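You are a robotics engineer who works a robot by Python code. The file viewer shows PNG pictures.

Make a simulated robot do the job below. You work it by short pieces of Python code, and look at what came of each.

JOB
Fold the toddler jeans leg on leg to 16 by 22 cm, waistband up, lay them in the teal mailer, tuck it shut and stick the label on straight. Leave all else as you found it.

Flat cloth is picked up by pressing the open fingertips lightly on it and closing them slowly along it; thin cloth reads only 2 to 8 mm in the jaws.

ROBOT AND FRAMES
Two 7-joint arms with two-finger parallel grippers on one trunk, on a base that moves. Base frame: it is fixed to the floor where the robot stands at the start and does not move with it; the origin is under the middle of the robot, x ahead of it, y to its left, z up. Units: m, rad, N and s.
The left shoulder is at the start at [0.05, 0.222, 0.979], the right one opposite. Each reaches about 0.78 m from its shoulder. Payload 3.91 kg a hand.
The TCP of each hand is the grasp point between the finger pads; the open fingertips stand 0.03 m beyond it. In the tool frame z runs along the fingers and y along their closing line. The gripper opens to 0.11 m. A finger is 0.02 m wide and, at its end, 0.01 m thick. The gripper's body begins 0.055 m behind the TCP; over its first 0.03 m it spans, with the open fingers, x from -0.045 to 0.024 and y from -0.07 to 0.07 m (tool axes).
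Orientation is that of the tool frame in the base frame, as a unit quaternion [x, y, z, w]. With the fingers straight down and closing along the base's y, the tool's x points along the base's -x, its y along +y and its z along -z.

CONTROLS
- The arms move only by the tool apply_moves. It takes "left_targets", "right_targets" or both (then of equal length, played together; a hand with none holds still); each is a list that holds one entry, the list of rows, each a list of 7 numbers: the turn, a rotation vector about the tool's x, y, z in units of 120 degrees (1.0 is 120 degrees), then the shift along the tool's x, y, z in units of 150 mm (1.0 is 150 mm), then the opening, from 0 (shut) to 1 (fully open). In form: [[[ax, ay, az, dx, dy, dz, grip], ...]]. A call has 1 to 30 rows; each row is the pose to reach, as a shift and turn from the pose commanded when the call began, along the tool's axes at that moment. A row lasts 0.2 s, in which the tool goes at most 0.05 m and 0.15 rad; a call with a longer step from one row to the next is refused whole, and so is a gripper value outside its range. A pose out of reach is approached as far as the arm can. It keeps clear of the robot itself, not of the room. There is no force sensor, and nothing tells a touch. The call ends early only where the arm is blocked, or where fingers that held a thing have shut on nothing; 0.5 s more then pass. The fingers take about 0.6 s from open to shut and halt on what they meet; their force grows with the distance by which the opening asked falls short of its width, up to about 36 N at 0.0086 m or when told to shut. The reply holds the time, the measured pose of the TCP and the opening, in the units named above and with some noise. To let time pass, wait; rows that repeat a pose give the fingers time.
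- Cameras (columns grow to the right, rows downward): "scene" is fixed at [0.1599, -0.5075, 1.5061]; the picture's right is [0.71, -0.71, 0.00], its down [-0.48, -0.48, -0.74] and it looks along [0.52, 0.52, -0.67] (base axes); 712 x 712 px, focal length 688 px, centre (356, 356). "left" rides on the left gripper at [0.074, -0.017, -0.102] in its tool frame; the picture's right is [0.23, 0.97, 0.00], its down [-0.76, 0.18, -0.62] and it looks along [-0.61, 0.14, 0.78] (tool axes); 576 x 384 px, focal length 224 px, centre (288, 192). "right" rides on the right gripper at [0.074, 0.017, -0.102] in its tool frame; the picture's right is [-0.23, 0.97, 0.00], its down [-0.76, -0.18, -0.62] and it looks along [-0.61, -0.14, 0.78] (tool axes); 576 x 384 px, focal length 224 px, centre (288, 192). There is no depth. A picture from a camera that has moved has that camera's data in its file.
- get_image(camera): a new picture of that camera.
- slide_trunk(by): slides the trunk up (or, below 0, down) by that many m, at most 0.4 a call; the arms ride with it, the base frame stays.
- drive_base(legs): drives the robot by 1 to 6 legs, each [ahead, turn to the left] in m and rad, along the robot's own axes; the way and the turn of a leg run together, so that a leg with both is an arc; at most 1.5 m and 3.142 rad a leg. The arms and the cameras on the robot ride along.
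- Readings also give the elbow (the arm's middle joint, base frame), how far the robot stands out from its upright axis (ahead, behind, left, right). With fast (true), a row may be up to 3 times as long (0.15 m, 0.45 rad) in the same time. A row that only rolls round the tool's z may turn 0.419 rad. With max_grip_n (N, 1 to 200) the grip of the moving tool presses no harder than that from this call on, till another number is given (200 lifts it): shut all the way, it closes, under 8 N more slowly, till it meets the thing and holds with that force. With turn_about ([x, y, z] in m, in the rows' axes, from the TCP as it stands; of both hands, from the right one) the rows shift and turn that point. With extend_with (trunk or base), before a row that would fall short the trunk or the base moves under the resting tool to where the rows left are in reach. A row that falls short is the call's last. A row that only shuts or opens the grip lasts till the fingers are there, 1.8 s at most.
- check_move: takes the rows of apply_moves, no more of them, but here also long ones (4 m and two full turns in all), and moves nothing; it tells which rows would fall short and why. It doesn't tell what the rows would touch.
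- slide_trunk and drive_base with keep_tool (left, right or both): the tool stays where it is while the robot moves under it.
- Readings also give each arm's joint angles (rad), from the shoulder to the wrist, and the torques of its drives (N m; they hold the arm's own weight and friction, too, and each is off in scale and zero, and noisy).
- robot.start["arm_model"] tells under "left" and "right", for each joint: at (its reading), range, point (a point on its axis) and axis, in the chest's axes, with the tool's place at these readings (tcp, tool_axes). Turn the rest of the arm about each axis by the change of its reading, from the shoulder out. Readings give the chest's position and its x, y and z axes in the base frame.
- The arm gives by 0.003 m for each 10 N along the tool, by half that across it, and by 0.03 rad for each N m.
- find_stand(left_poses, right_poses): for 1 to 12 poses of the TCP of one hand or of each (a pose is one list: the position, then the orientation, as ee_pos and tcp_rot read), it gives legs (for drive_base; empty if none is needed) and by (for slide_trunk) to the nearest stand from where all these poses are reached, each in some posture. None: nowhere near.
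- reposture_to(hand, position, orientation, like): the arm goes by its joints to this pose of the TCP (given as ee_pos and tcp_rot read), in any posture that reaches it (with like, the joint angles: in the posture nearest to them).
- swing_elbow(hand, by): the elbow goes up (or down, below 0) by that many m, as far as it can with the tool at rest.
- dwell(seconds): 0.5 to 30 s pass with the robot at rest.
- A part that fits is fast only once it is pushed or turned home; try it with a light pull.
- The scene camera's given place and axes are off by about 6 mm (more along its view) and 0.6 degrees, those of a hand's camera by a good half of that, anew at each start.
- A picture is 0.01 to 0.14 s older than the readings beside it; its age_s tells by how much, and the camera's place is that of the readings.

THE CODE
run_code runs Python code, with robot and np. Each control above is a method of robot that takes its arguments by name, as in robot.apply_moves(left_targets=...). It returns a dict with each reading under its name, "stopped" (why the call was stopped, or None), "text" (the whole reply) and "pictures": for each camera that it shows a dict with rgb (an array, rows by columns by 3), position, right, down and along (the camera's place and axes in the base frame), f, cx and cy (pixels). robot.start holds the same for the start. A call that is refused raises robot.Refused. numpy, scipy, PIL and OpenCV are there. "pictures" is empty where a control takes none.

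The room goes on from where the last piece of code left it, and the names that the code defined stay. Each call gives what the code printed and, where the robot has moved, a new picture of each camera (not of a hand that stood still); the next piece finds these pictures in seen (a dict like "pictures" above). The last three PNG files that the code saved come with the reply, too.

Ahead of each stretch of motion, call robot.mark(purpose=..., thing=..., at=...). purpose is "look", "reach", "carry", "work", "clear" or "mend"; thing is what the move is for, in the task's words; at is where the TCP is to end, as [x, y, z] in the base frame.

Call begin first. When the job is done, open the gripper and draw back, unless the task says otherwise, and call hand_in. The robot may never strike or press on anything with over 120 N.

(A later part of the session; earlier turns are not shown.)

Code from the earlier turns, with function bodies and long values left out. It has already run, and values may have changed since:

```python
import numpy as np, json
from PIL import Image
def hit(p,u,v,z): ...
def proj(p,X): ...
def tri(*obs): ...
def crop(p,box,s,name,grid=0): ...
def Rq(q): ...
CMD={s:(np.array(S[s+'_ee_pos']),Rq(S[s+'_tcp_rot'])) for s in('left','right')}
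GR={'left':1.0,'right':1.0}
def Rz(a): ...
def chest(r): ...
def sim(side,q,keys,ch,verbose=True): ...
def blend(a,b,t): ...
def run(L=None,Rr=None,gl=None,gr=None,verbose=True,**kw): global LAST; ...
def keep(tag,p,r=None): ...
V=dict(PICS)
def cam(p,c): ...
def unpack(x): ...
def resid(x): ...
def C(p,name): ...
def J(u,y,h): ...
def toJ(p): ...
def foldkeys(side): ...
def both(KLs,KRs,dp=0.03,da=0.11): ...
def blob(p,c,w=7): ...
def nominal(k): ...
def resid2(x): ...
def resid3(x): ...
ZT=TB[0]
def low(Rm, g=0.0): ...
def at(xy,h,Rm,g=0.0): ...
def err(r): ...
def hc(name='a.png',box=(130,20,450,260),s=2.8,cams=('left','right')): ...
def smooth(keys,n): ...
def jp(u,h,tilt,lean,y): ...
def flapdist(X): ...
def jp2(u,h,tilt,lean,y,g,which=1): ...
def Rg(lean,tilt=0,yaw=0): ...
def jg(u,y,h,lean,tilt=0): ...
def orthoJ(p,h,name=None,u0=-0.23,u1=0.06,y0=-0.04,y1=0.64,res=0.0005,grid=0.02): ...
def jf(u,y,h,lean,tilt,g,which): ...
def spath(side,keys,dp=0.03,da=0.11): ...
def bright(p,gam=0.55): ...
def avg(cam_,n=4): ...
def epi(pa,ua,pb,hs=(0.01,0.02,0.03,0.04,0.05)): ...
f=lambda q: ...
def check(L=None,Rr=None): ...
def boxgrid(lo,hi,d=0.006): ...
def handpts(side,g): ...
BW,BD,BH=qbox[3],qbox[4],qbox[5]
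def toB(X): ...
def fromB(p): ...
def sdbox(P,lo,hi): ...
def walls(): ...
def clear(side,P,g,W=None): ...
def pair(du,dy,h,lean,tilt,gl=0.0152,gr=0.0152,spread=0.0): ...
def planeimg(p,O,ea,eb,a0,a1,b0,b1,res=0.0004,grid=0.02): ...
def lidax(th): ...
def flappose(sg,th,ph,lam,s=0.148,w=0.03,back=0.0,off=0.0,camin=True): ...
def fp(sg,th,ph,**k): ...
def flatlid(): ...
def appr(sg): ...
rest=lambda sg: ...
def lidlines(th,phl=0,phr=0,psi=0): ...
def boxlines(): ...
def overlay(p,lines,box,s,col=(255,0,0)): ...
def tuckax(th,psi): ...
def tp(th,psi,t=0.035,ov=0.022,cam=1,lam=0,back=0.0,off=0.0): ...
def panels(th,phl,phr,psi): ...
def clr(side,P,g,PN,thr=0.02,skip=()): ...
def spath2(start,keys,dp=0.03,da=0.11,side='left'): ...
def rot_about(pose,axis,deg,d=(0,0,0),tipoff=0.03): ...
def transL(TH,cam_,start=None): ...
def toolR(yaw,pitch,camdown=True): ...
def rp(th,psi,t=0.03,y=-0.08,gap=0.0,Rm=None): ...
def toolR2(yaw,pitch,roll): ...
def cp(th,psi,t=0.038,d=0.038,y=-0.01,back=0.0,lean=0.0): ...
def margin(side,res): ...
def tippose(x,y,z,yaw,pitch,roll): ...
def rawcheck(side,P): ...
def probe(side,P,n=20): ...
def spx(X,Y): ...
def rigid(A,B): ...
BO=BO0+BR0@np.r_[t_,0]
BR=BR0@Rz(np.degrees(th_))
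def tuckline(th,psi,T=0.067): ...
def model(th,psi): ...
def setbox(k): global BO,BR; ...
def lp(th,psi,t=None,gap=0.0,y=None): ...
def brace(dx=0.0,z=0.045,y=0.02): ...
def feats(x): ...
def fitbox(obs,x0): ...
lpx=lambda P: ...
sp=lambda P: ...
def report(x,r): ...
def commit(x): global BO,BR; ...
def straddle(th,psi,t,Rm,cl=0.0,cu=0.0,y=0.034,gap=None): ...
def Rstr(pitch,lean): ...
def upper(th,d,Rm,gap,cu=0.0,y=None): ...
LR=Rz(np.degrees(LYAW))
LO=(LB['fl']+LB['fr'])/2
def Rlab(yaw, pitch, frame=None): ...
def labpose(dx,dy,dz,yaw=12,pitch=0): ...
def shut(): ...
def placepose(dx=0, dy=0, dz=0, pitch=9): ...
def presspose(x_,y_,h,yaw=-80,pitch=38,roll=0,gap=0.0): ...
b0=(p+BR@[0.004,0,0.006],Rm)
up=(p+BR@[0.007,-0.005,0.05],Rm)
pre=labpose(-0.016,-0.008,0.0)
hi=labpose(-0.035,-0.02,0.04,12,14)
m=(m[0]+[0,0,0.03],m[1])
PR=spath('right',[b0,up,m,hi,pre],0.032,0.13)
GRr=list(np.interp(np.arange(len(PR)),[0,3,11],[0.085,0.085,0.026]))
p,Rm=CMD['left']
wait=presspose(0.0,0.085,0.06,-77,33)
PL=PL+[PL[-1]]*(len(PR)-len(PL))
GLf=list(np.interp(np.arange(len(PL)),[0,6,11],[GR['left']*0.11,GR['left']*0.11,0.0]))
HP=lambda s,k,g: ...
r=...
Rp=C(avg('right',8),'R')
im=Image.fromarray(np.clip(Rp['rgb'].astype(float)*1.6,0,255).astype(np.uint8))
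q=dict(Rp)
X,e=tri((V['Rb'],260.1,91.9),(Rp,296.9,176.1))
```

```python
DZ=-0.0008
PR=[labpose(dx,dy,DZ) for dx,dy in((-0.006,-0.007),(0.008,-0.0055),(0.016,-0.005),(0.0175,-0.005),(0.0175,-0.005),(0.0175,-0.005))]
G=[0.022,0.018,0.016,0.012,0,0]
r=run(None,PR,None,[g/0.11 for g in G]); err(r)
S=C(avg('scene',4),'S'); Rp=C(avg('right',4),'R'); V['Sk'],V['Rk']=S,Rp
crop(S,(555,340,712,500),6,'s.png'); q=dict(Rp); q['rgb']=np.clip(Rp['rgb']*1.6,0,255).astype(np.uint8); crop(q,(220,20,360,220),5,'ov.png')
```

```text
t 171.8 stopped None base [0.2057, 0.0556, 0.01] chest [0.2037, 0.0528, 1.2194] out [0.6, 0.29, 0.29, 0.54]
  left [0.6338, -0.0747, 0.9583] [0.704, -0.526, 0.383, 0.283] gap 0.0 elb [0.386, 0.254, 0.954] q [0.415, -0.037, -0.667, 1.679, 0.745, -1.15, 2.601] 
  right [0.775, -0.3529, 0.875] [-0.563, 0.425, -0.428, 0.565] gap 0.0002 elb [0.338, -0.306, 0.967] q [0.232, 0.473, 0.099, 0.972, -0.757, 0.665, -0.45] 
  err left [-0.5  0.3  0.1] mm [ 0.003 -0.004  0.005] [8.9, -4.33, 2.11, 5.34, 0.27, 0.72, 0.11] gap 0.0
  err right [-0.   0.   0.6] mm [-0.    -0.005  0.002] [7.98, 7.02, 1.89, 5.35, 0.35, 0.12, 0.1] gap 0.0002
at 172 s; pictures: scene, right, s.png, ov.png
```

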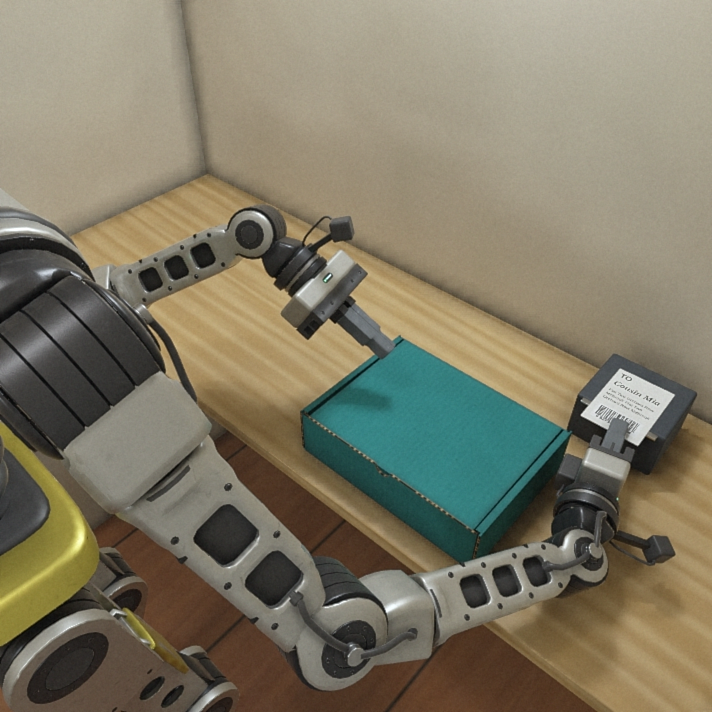

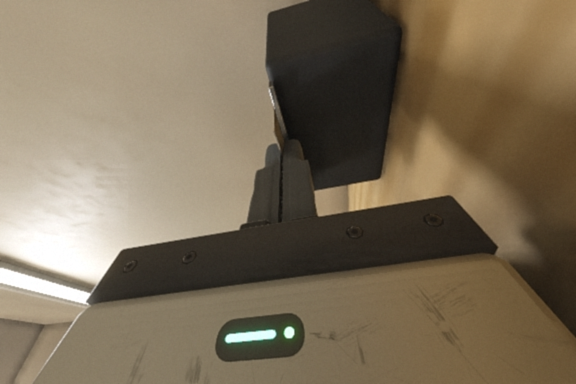

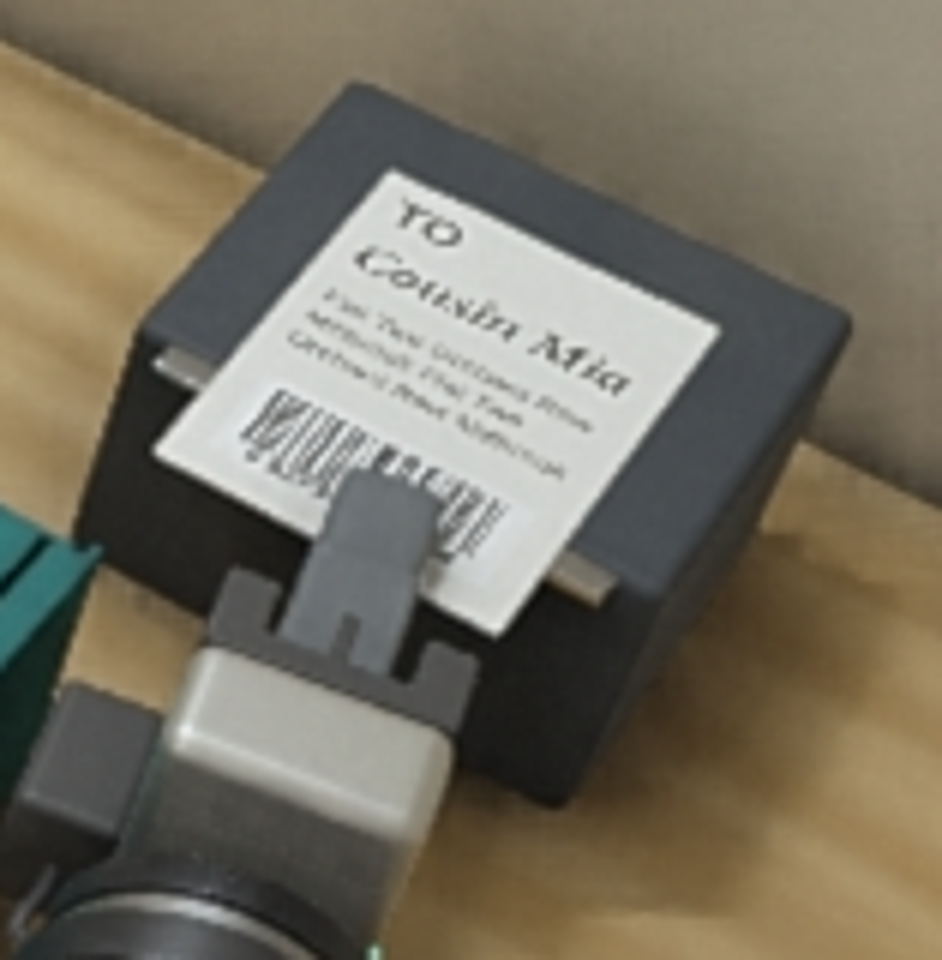

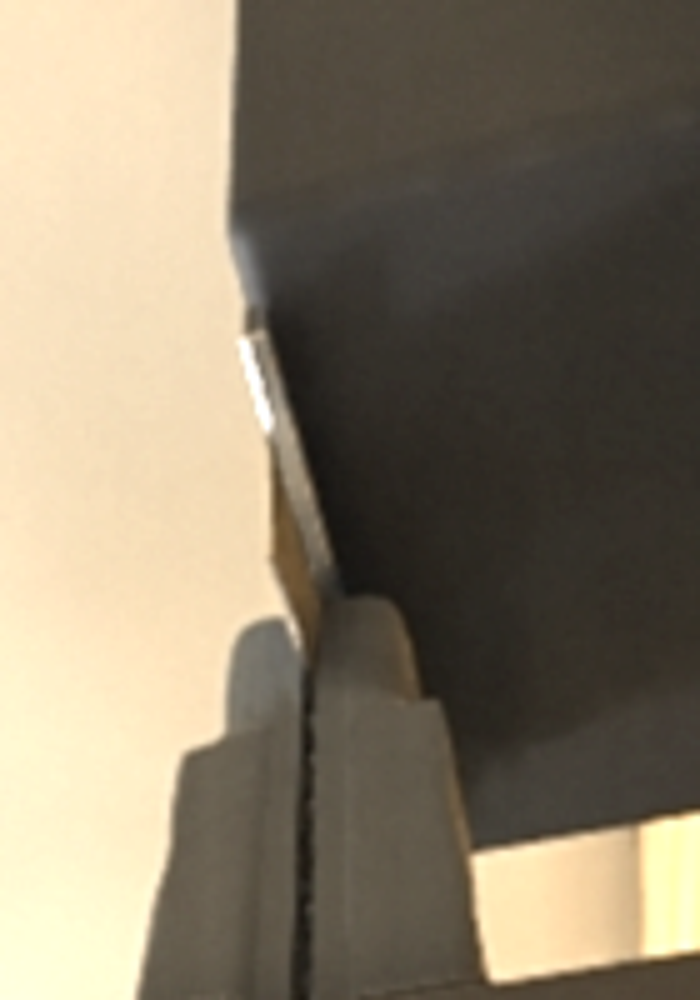

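```python
GRASP=CMD['right']
robot.mark(purpose="carry",thing="label",at=[float(v) for v in placepose()[0]])
PR=[labpose(0.0175-a,-0.005,DZ+b) for a,b in((0.002,0.001),(0.005,0.004),(0.010,0.009),(0.016,0.016),(0.021,0.023))]
r=run(None,PR); err(r)
S=C(avg('scene',4),'S'); Rp=C(avg('right',4),'R'); V['Sl'],V['Rl']=S,Rp
crop(S,(555,340,712,500),6,'s.png'); q=dict(Rp); q['rgb']=np.clip(Rp['rgb']*1.3,0,255).astype(np.uint8); crop(q,(220,0,380,200),5,'ov.png')
```

```text
t 173.3 stopped None base [0.2057, 0.0556, 0.01] chest [0.2038, 0.0527, 1.2194] out [0.58, 0.29, 0.29, 0.54]
  left [0.6339, -0.0747, 0.9583] [0.704, -0.527, 0.383, 0.284] gap 0.0 elb [0.386, 0.254, 0.954] q [0.415, -0.037, -0.667, 1.679, 0.747, -1.15, 2.601] 
  right [0.7543, -0.3544, 0.8974] [-0.563, 0.426, -0.427, 0.564] gap 0.0002 elb [0.305, -0.321, 0.967] q [0.108, 0.531, 0.101, 1.175, -0.752, 0.578, -0.349] 
  err left [-0.4  0.3  0.1] mm [ 0.002 -0.003  0.003] [8.6, -4.72, 1.82, 5.08, 0.32, 0.66, 0.06] gap 0.0
  err right [ 0.3 -0.1  0. ] mm [ 0.    -0.002  0.001] [7.84, 7.6, 2.79, 5.1, 0.48, 0.47, -0.02] gap 0.0002
at 173 s; pictures: scene, right, s.png, ov.png
```

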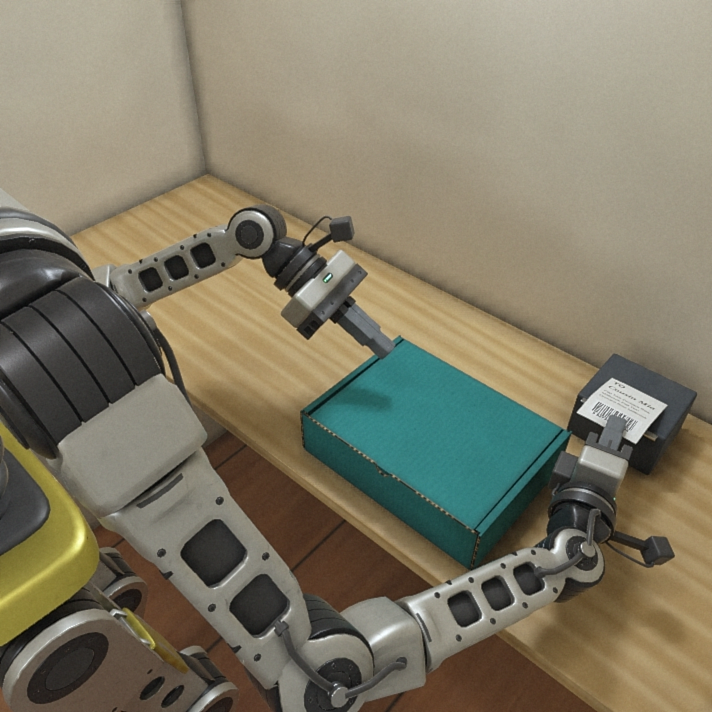

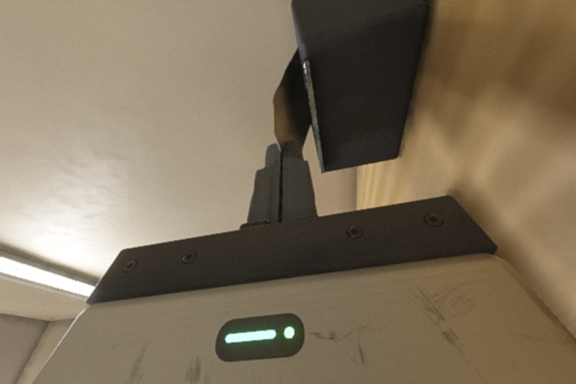

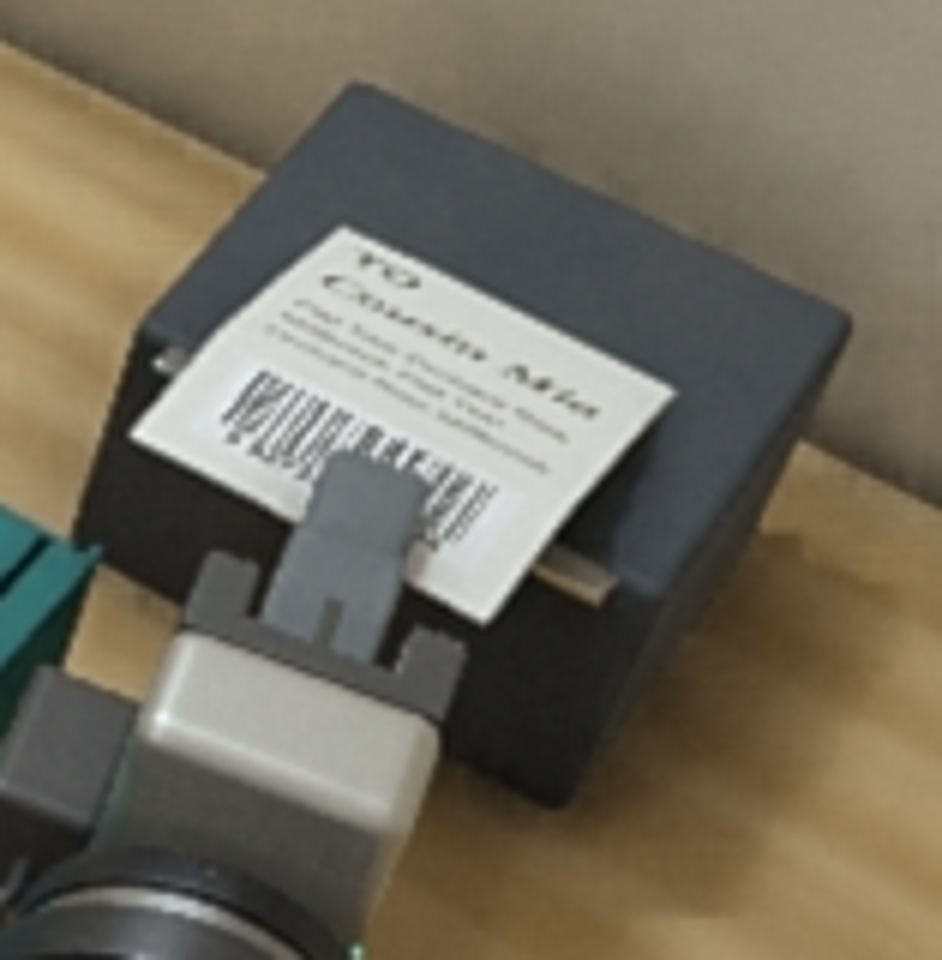

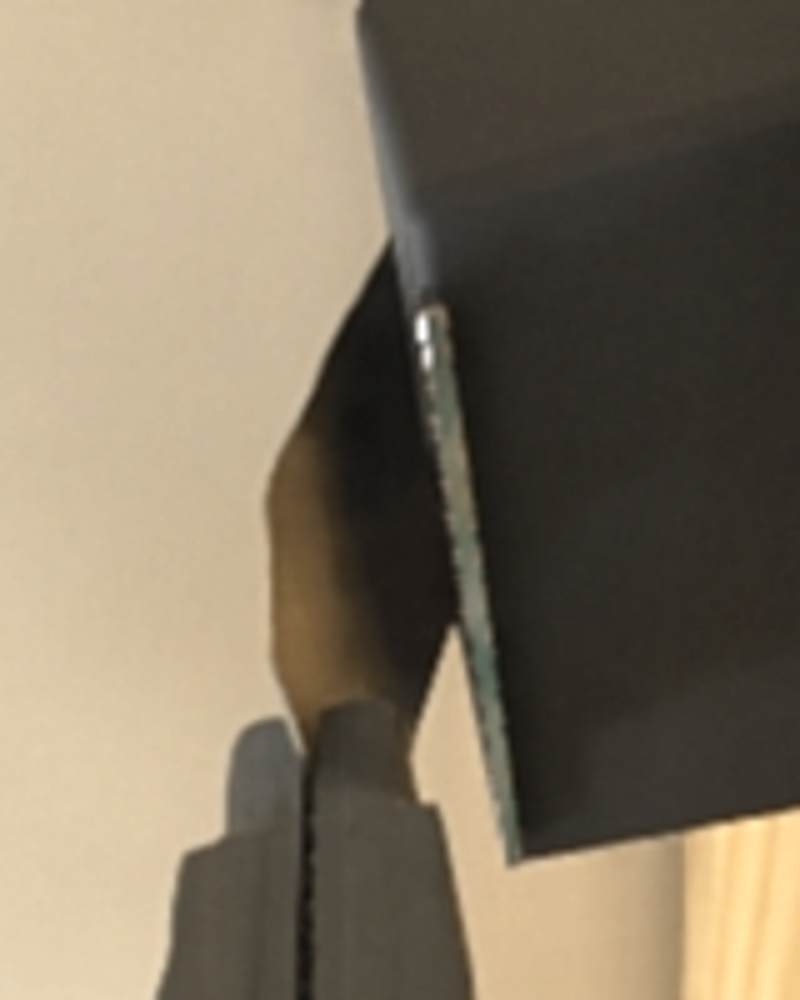

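```python
PR=[labpose(0.0175-a,-0.005,DZ+b) for a,b in((0.026,0.031),(0.034,0.043),(0.043,0.055),(0.05,0.063))]
r=run(None,PR); err(r)
S=C(avg('scene',4),'S'); Rp=C(avg('right',4),'R'); Lp=C(avg('left',4),'L'); V['Sm2'],V['Rm2']=S,Rp
crop(S,(545,340,702,500),6,'s.png',10); q=dict(Rp); q['rgb']=np.clip(Rp['rgb']*1.3,0,255).astype(np.uint8); crop(q,(240,40,400,200),6,'ov.png',10)
```

```text
t 174.5 stopped None base [0.2057, 0.0556, 0.01] chest [0.2037, 0.0527, 1.2194] out [0.55, 0.29, 0.29, 0.54]
  left [0.6339, -0.0747, 0.9583] [0.704, -0.527, 0.383, 0.284] gap 0.0 elb [0.386, 0.254, 0.954] q [0.415, -0.037, -0.667, 1.679, 0.747, -1.15, 2.601] 
  right [0.7249, -0.3563, 0.9375] [-0.563, 0.426, -0.427, 0.564] gap 0.0002 elb [0.263, -0.347, 0.98] q [-0.061, 0.632, 0.129, 1.435, -0.737, 0.459, -0.216] 
  err left [-0.4  0.3  0.1] mm [ 0.002 -0.003  0.003] [8.66, -4.38, 2.16, 5.38, 0.29, 0.56, 0.08] gap 0.0
  err right [-0.2 -0.1  0.1] mm [ 0.    -0.002  0.001] [6.73, 7.77, 4.04, 4.78, 0.42, 0.31, 0.03] gap 0.0002
at 175 s; pictures: scene, right, s.png, ov.png
```

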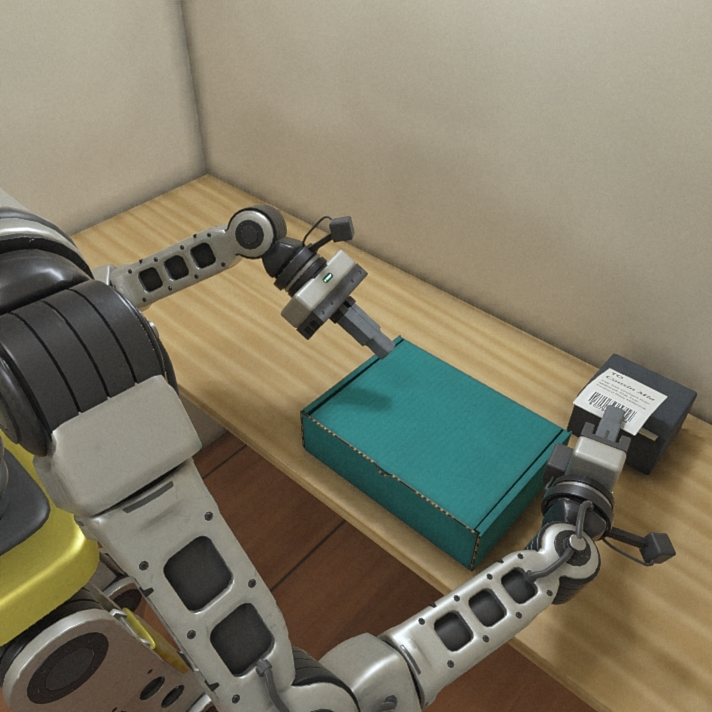

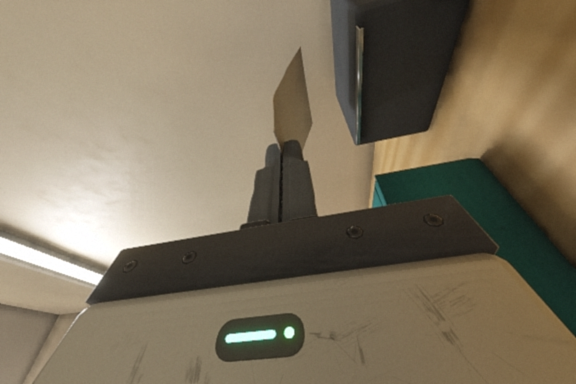

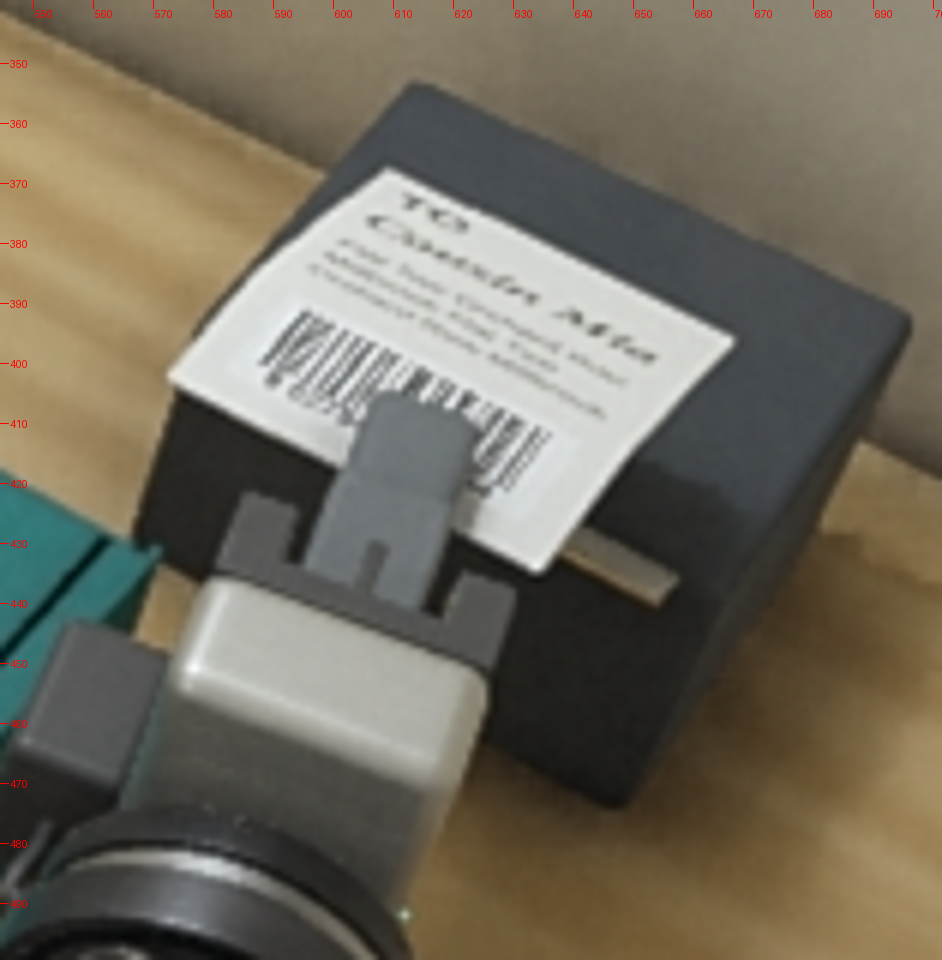

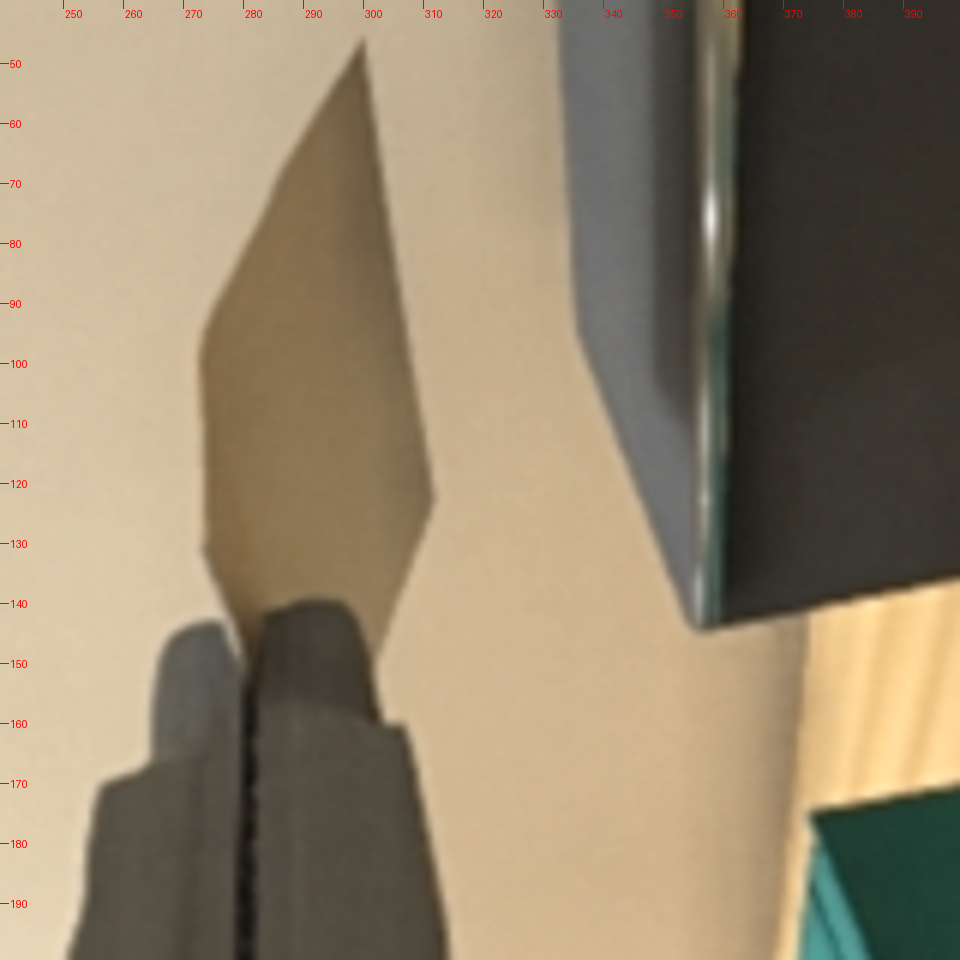

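```python
pt,Rt=CMD['right']; LC={}
for nm,s_,r_ in(('far_r',(668,396.8),(300.5,46)),('far_l',(609.3,367.8),(312.7,123.3)),('near_r',(635,436.3),(273.5,131.7))):
    X,e=tri((S,*s_),(Rp,*r_)); LC[nm]=X; print(nm,((X-(pt+Rt[:,2]*0.03))@LR).round(4),np.round(e,4))
X=hit(S,572.7,402.8,LC['near_r'][2]); LC['near_l']=X; print('near_l',((X-(pt+Rt[:,2]*0.03))@LR).round(4))
for a_,b_ in(('near_l','near_r'),('far_l','far_r'),('near_l','far_l'),('near_r','far_r')):
    d=LC[b_]-LC[a_]; print(a_,b_,np.linalg.norm(d).round(4),np.degrees(np.arctan2(d[1],d[0])).round(2))
print('box yaw',np.degrees(np.arctan2(BR[1,0],BR[0,0])).round(2),BO.round(4))
S=V['Sj']; overlay(S,boxlines()+[fromB([[-BD/2,y,BH],[BD/2,y,BH]]) for y in(0.1277,-0.1277)],(290,325,590,585),4).save('s.png')
```

```text
far_r [ 0.0933 -0.0325 -0.0237] [0.0012 0.0012]
far_l [ 0.0936  0.0443 -0.0235] [0.0005 0.0005]
near_r [-0.0182 -0.0339 -0.0002] [0.0011 0.0011]
near_l [-0.0168  0.0422 -0.0002]
near_l near_r 0.0762 -87.35
far_l far_r 0.0768 -86.48
near_l far_l 0.1129 4.77
near_r far_r 0.114 4.42
box yaw 3.32 [ 0.6447 -0.1788  0.7987]
at 175 s; pictures: s.png
```

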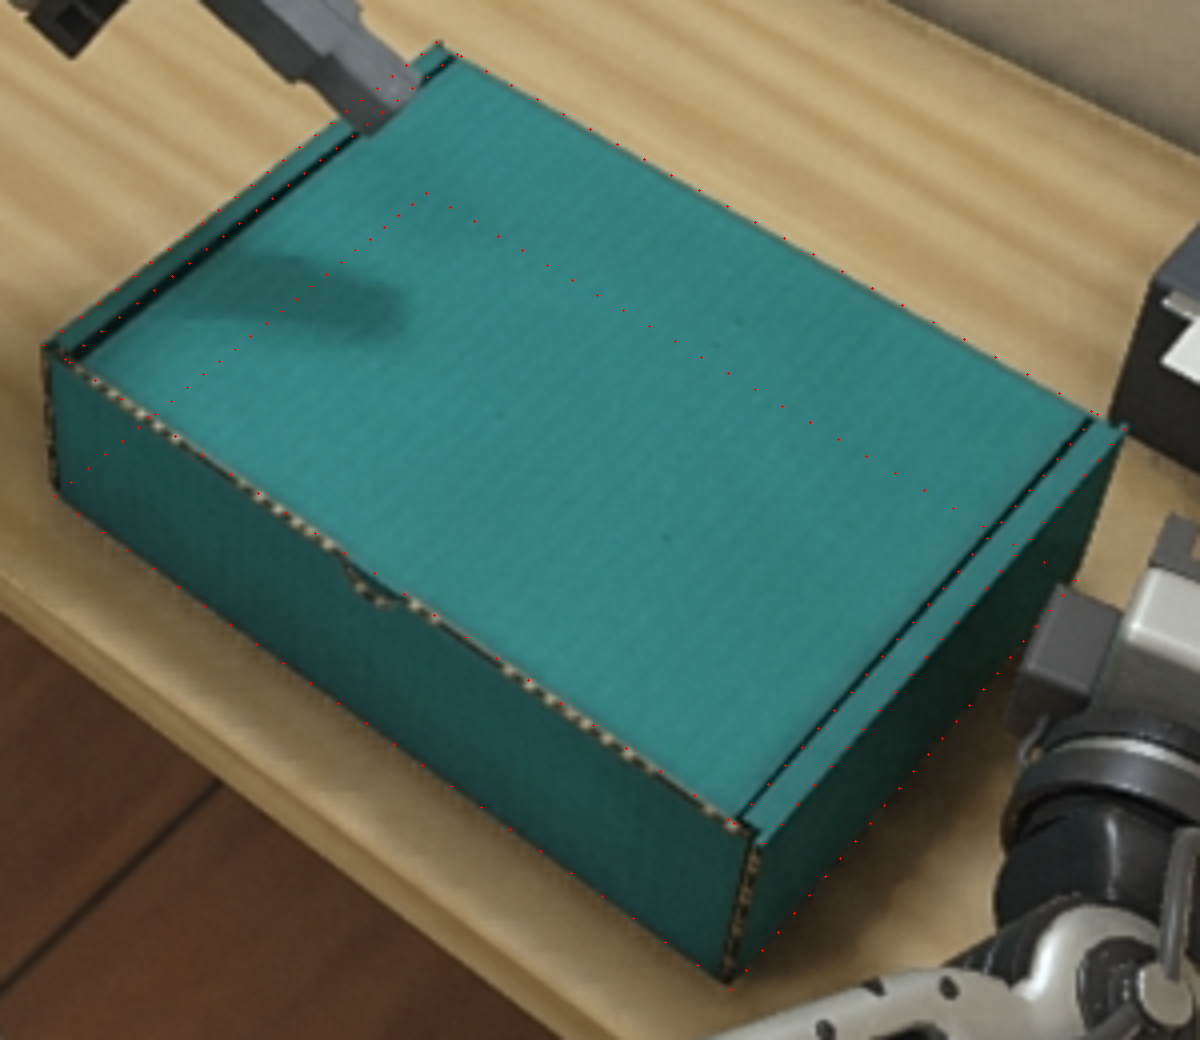

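```python
def hold(x_,h,pitch,y_=-0.005,dyaw=0.0):
    Rm=Rlab(12,pitch,BR@Rz(dyaw)); return fromB([x_,y_,BH+h])-Rm[:,2]*0.03,Rm
print(toB(CMD['right'][0]+CMD['right'][1][:,2]*0.03).round(4))
KR=[hold(0.02,0.072,0,-0.10),hold(-0.034,0.066,0,-0.022),hold(-0.0365,0.04,0)]
PR=spath('right',KR,0.024,0.1); print(len(PR)); clr('right',PR,0.0,shut(),0.03)
land=[hold(-0.0365,0.024,0),hold(-0.0372,0.019,7),hold(-0.038,0.015,14)]
clr('right',land,0.0,shut(),0.03)
q,res=sim('right',r['right_joint angles'],[CMD['right']]+KR+land,chest(r)); print(margin('right',res))
print('hand-hand',min(np.linalg.norm(HP('left',CMD['left'],0)[:,None]-HP('right',b,0)[None],axis=2).min() for b in PR))
print(rawcheck('right',PR+land))
```

```text
[ 0.0993 -0.1753  0.1387]
10
 clr right {'box': (0.0123, 'body', 9)}
 clr right {'box': (0.0022, 'f+', 2)}
    [ 0.642 -0.285  0.945] q [-0.42  0.54  0.2   1.87 -0.77  0.27 -0.24] sw 20 elb [ 0.172 -0.326  0.98 ] ely -0.346 -0.326 
    [ 0.583 -0.211  0.939] q [-0.61  0.35  0.13  2.09 -0.86  0.21 -0.36] sw 14 elb [ 0.114 -0.274  0.979] ely -0.322 -0.274 
    [ 0.58  -0.194  0.913] q [-0.59  0.23  0.12  2.02 -0.88  0.29 -0.45] sw 8 elb [ 0.113 -0.241  0.968] ely -0.266 -0.241 
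    [ 0.58  -0.194  0.897] q [-0.57  0.18  0.13  1.96 -0.88  0.35 -0.49] sw 4 elb [ 0.116 -0.228  0.963] ely -0.234 -0.228 
    [ 0.579 -0.194  0.896] q [-0.6   0.39  0.02  2.04 -0.89  0.1  -0.33] sw 19 elb [ 0.119 -0.285  0.982] ely -0.285 -0.240 
    [ 0.579 -0.194  0.896] q [-0.59  0.67 -0.12  2.11 -0.79 -0.16 -0.23] sw 37 elb [ 0.144 -0.353  1.013] ely -0.353 -0.303 
[0.54 0.59 2.37 0.4  1.97 1.57 2.51]
hand-hand 0.0858705587771718
every row is in reach
at 175 s; pictures: scene
```

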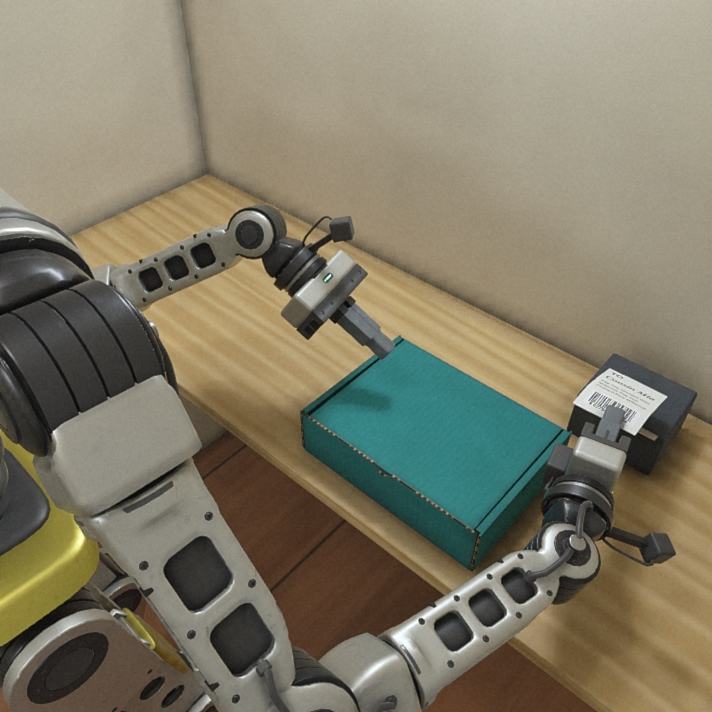

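```python
r=run(None,PR); err(r)
S=C(avg('scene',6),'S'); Rp=C(avg('right',4),'R'); Lp=C(avg('left',6),'L'); V['Sn'],V['Rn'],V['Ln']=S,Rp,Lp
crop(S,(370,370,510,500),7,'s.png',10); crop(Lp,(200,0,420,170),5,'ov.png',10)
```

```text
t 176.9 stopped None base [0.2057, 0.0556, 0.01] chest [0.2038, 0.0528, 1.2194] out [0.47, 0.29, 0.29, 0.38]
  left [0.6339, -0.0746, 0.9583] [0.704, -0.527, 0.383, 0.284] gap 0.0 elb [0.386, 0.254, 0.954] q [0.415, -0.037, -0.667, 1.679, 0.745, -1.15, 2.601] 
  right [0.5801, -0.193, 0.9132] [-0.561, 0.43, -0.43, 0.562] gap 0.0002 elb [0.113, -0.24, 0.967] q [-0.586, 0.227, 0.115, 2.021, -0.871, 0.286, -0.463] 
  err left [-0.4  0.4  0.1] mm [ 0.002 -0.003  0.003] [8.79, -4.61, 2.22, 5.08, 0.34, 0.67, 0.04] gap 0.0
  err right [ 0.5  0.9 -0.2] mm [ 0.001 -0.001 -0.004] [1.12, 3.19, 0.88, 5.89, 0.2, 0.49, 0.1] gap 0.0002
at 177 s; pictures: scene, right, s.png, ov.png
```

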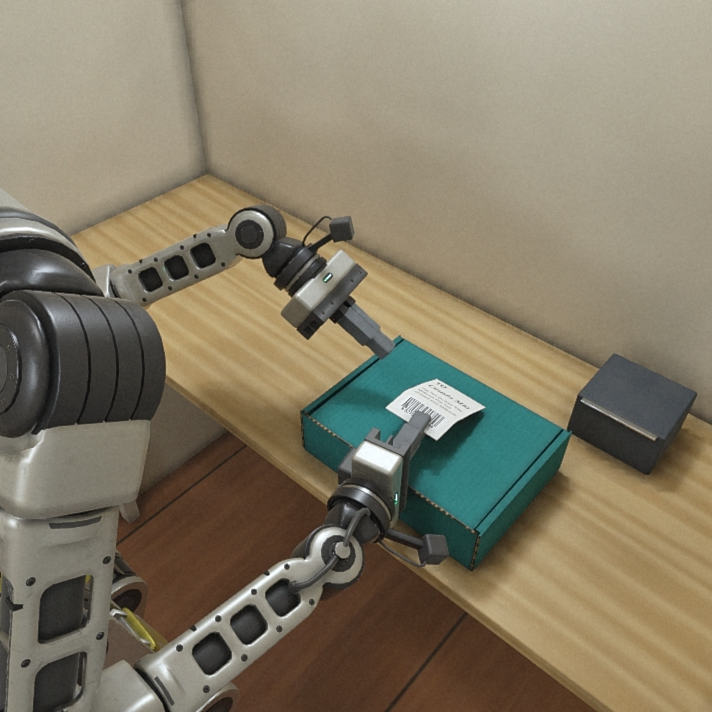

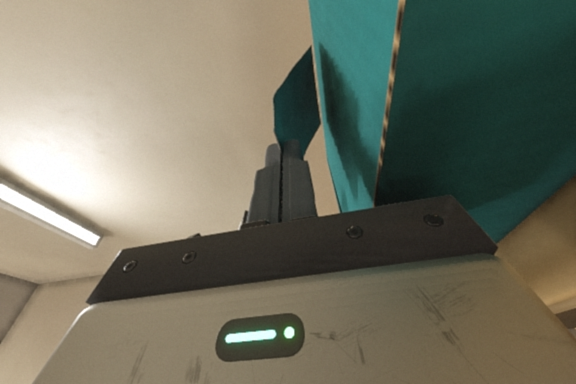

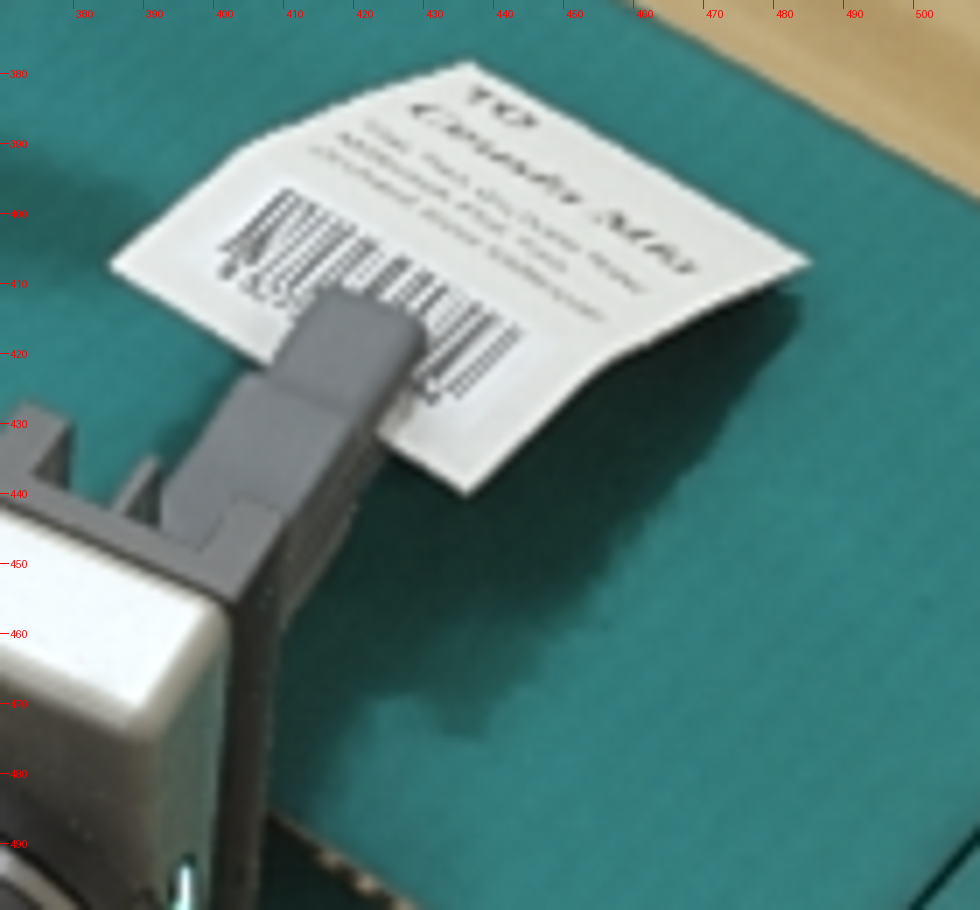

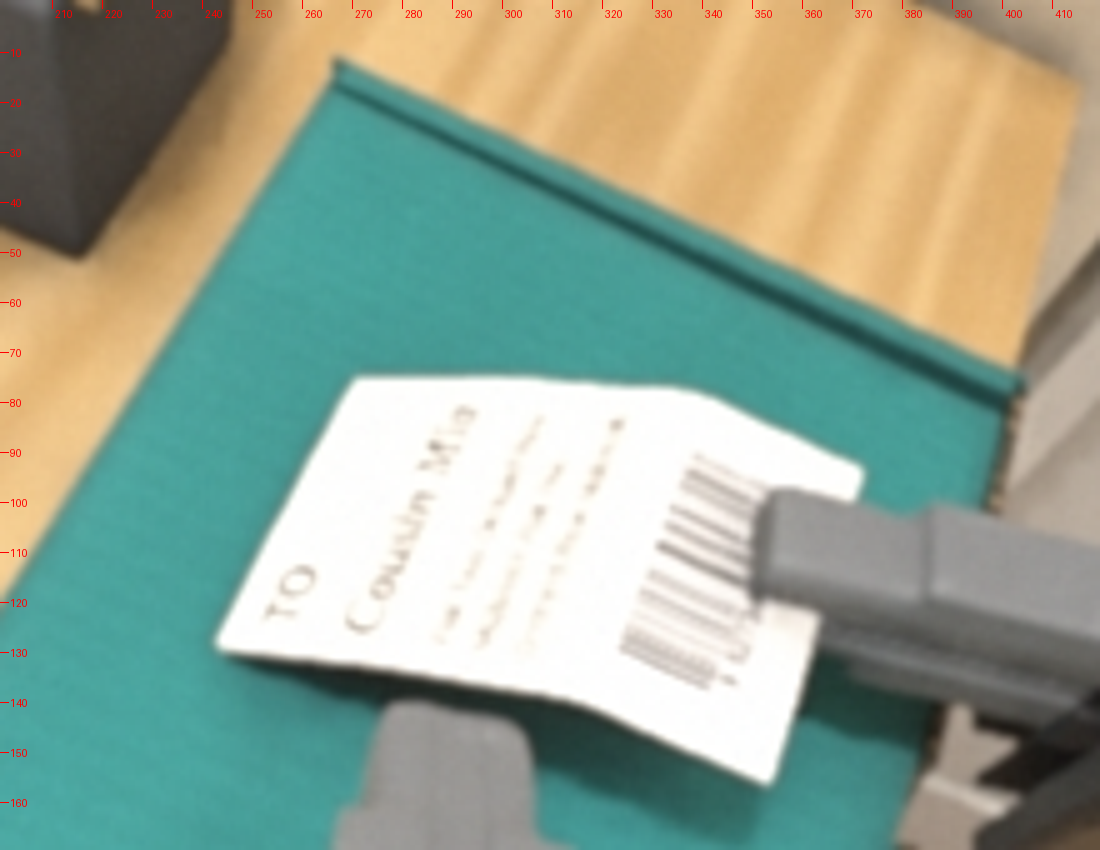

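```python
LC={}
for nm,s_,l_ in(('far_l',(436.9,378.6),(242.6,130.2)),('far_r',(486.6,407.6),(270.8,75.4)),('near_r',(436.7,441.3),(373.2,93.4)),('near_l',(385.1,407.9),(354.6,157.4))):
    X,e=tri((S,*s_),(Lp,*l_)); LC[nm]=toB(X)-[0,0,BH]; print(nm,LC[nm].round(4),np.round(e,4))
for a_,b_ in(('near_l','near_r'),('far_l','far_r'),('near_l','far_l'),('near_r','far_r')):
    d=LC[b_]-LC[a_]; print(a_,b_,np.linalg.norm(d).round(4),np.degrees(np.arctan2(d[1],d[0])).round(2))
# box edges in the same pictures
for nm,pts in(('back',[(5,590),(330,90)]),('right seam',[(340,88),(1000,405)])):
    Q=np.array([toB(hit(Lp,200+X/5,Y/5,ZT+BH)) for X,Y in pts]); d=Q[1]-Q[0]; print(nm,Q.round(4),np.degrees(np.arctan2(d[1],d[0])).round(2))
```

```text
far_l [0.0553 0.04   0.008 ] [0.002 0.002]
far_r [ 0.0559 -0.0384  0.0075] [0.0017 0.0017]
near_r [-0.0535 -0.0391  0.0393] [0.0003 0.0003]
near_l [-0.0532  0.0392  0.0392] [0.001 0.001]
near_l near_r 0.0782 -90.16
far_l far_r 0.0784 -89.63
near_l far_l 0.113 0.46
near_r far_r 0.1139 0.34
back [[ 0.0985  0.0428  0.0747]
 [ 0.0954 -0.1256  0.0747]] -91.05
right seam [[ 0.0935 -0.1278  0.0747]
 [-0.0963 -0.1235  0.0747]] 178.7
at 177 s; pictures: none, as the robot has not moved
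```

```python
PR=[hold(-0.0365,0.036,0),hold(-0.0365,0.031,0.5),hold(-0.0373,0.026,4),hold(-0.0382,0.021,8.5),hold(-0.0389,0.017,12.5),hold(-0.0392,0.0152,14)]
PL=spath('left',[presspose(0.03,0.03,0.042,-77,33),presspose(0.039,0.004,0.018,-77,33)],0.016,0.1)
PL=PL+[presspose(0.039,0.003,h,-77,33) for h in(0.009,0.003,-0.001,-0.0035)]
print(len(PL)); n_=len(PL); PR=PR+[PR[-1]]*(n_-len(PR))
print('hand-hand',min(np.linalg.norm(HP('left',a,0)[:,None]-HP('right',b,0)[None],axis=2).min() for a,b in zip(PL,PR)))
clr('left',PL[-3:-2],0.0,shut(),0.03)
if check(PL,PR):
    robot.mark(purpose="carry",thing="label",at=[float(v) for v in PR[-1][0]])
    r=run(PL,PR); err(r)
    S=C(avg('scene',4),'S'); Rp=C(avg('right',4),'R'); Lp=C(avg('left',4),'L')
    crop(S,(360,360,510,500),7,'s.png',10); q=dict(Rp); q['rgb']=np.clip(Rp['rgb']*1.4,0,255).astype(np.uint8); crop(q,(220,20,380,220),5,'ov.png',10)
```

```text
11
hand-hand 0.06271635244774358
 clr left {'box': (0.001, 'f-', 0)}
check: every row is in reach
t 179.4 stopped None base [0.2057, 0.0556, 0.01] chest [0.2033, 0.0529, 1.2199] out [0.52, 0.29, 0.29, 0.47]
  left [0.6782, -0.1555, 0.8994] [0.701, -0.526, 0.388, 0.286] gap 0.0 elb [0.415, 0.188, 0.986] q [0.555, -0.26, -0.698, 1.105, 0.791, -0.859, 2.384] 
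  right [0.5775, -0.1938, 0.8955] [0.615, -0.49, 0.361, -0.501] gap 0.0002 elb [0.142, -0.35, 1.012] q [-0.595, 0.658, -0.117, 2.112, -0.778, -0.154, -0.25] 
  err left [ 0.2 -0.8  4.7] mm [-0.008 -0.01   0.002] [6.41, -2.5, 0.88, 1.66, -0.41, -0.35, -0.04] gap 0.0
  err right [-0.3  0.2 -0.2] mm [-0.003 -0.     0.001] [1.08, 3.95, 2.19, 5.93, -0.23, 0.4, 0.01] gap 0.0002
at 179 s; pictures: scene, right, left, s.png, ov.png
```

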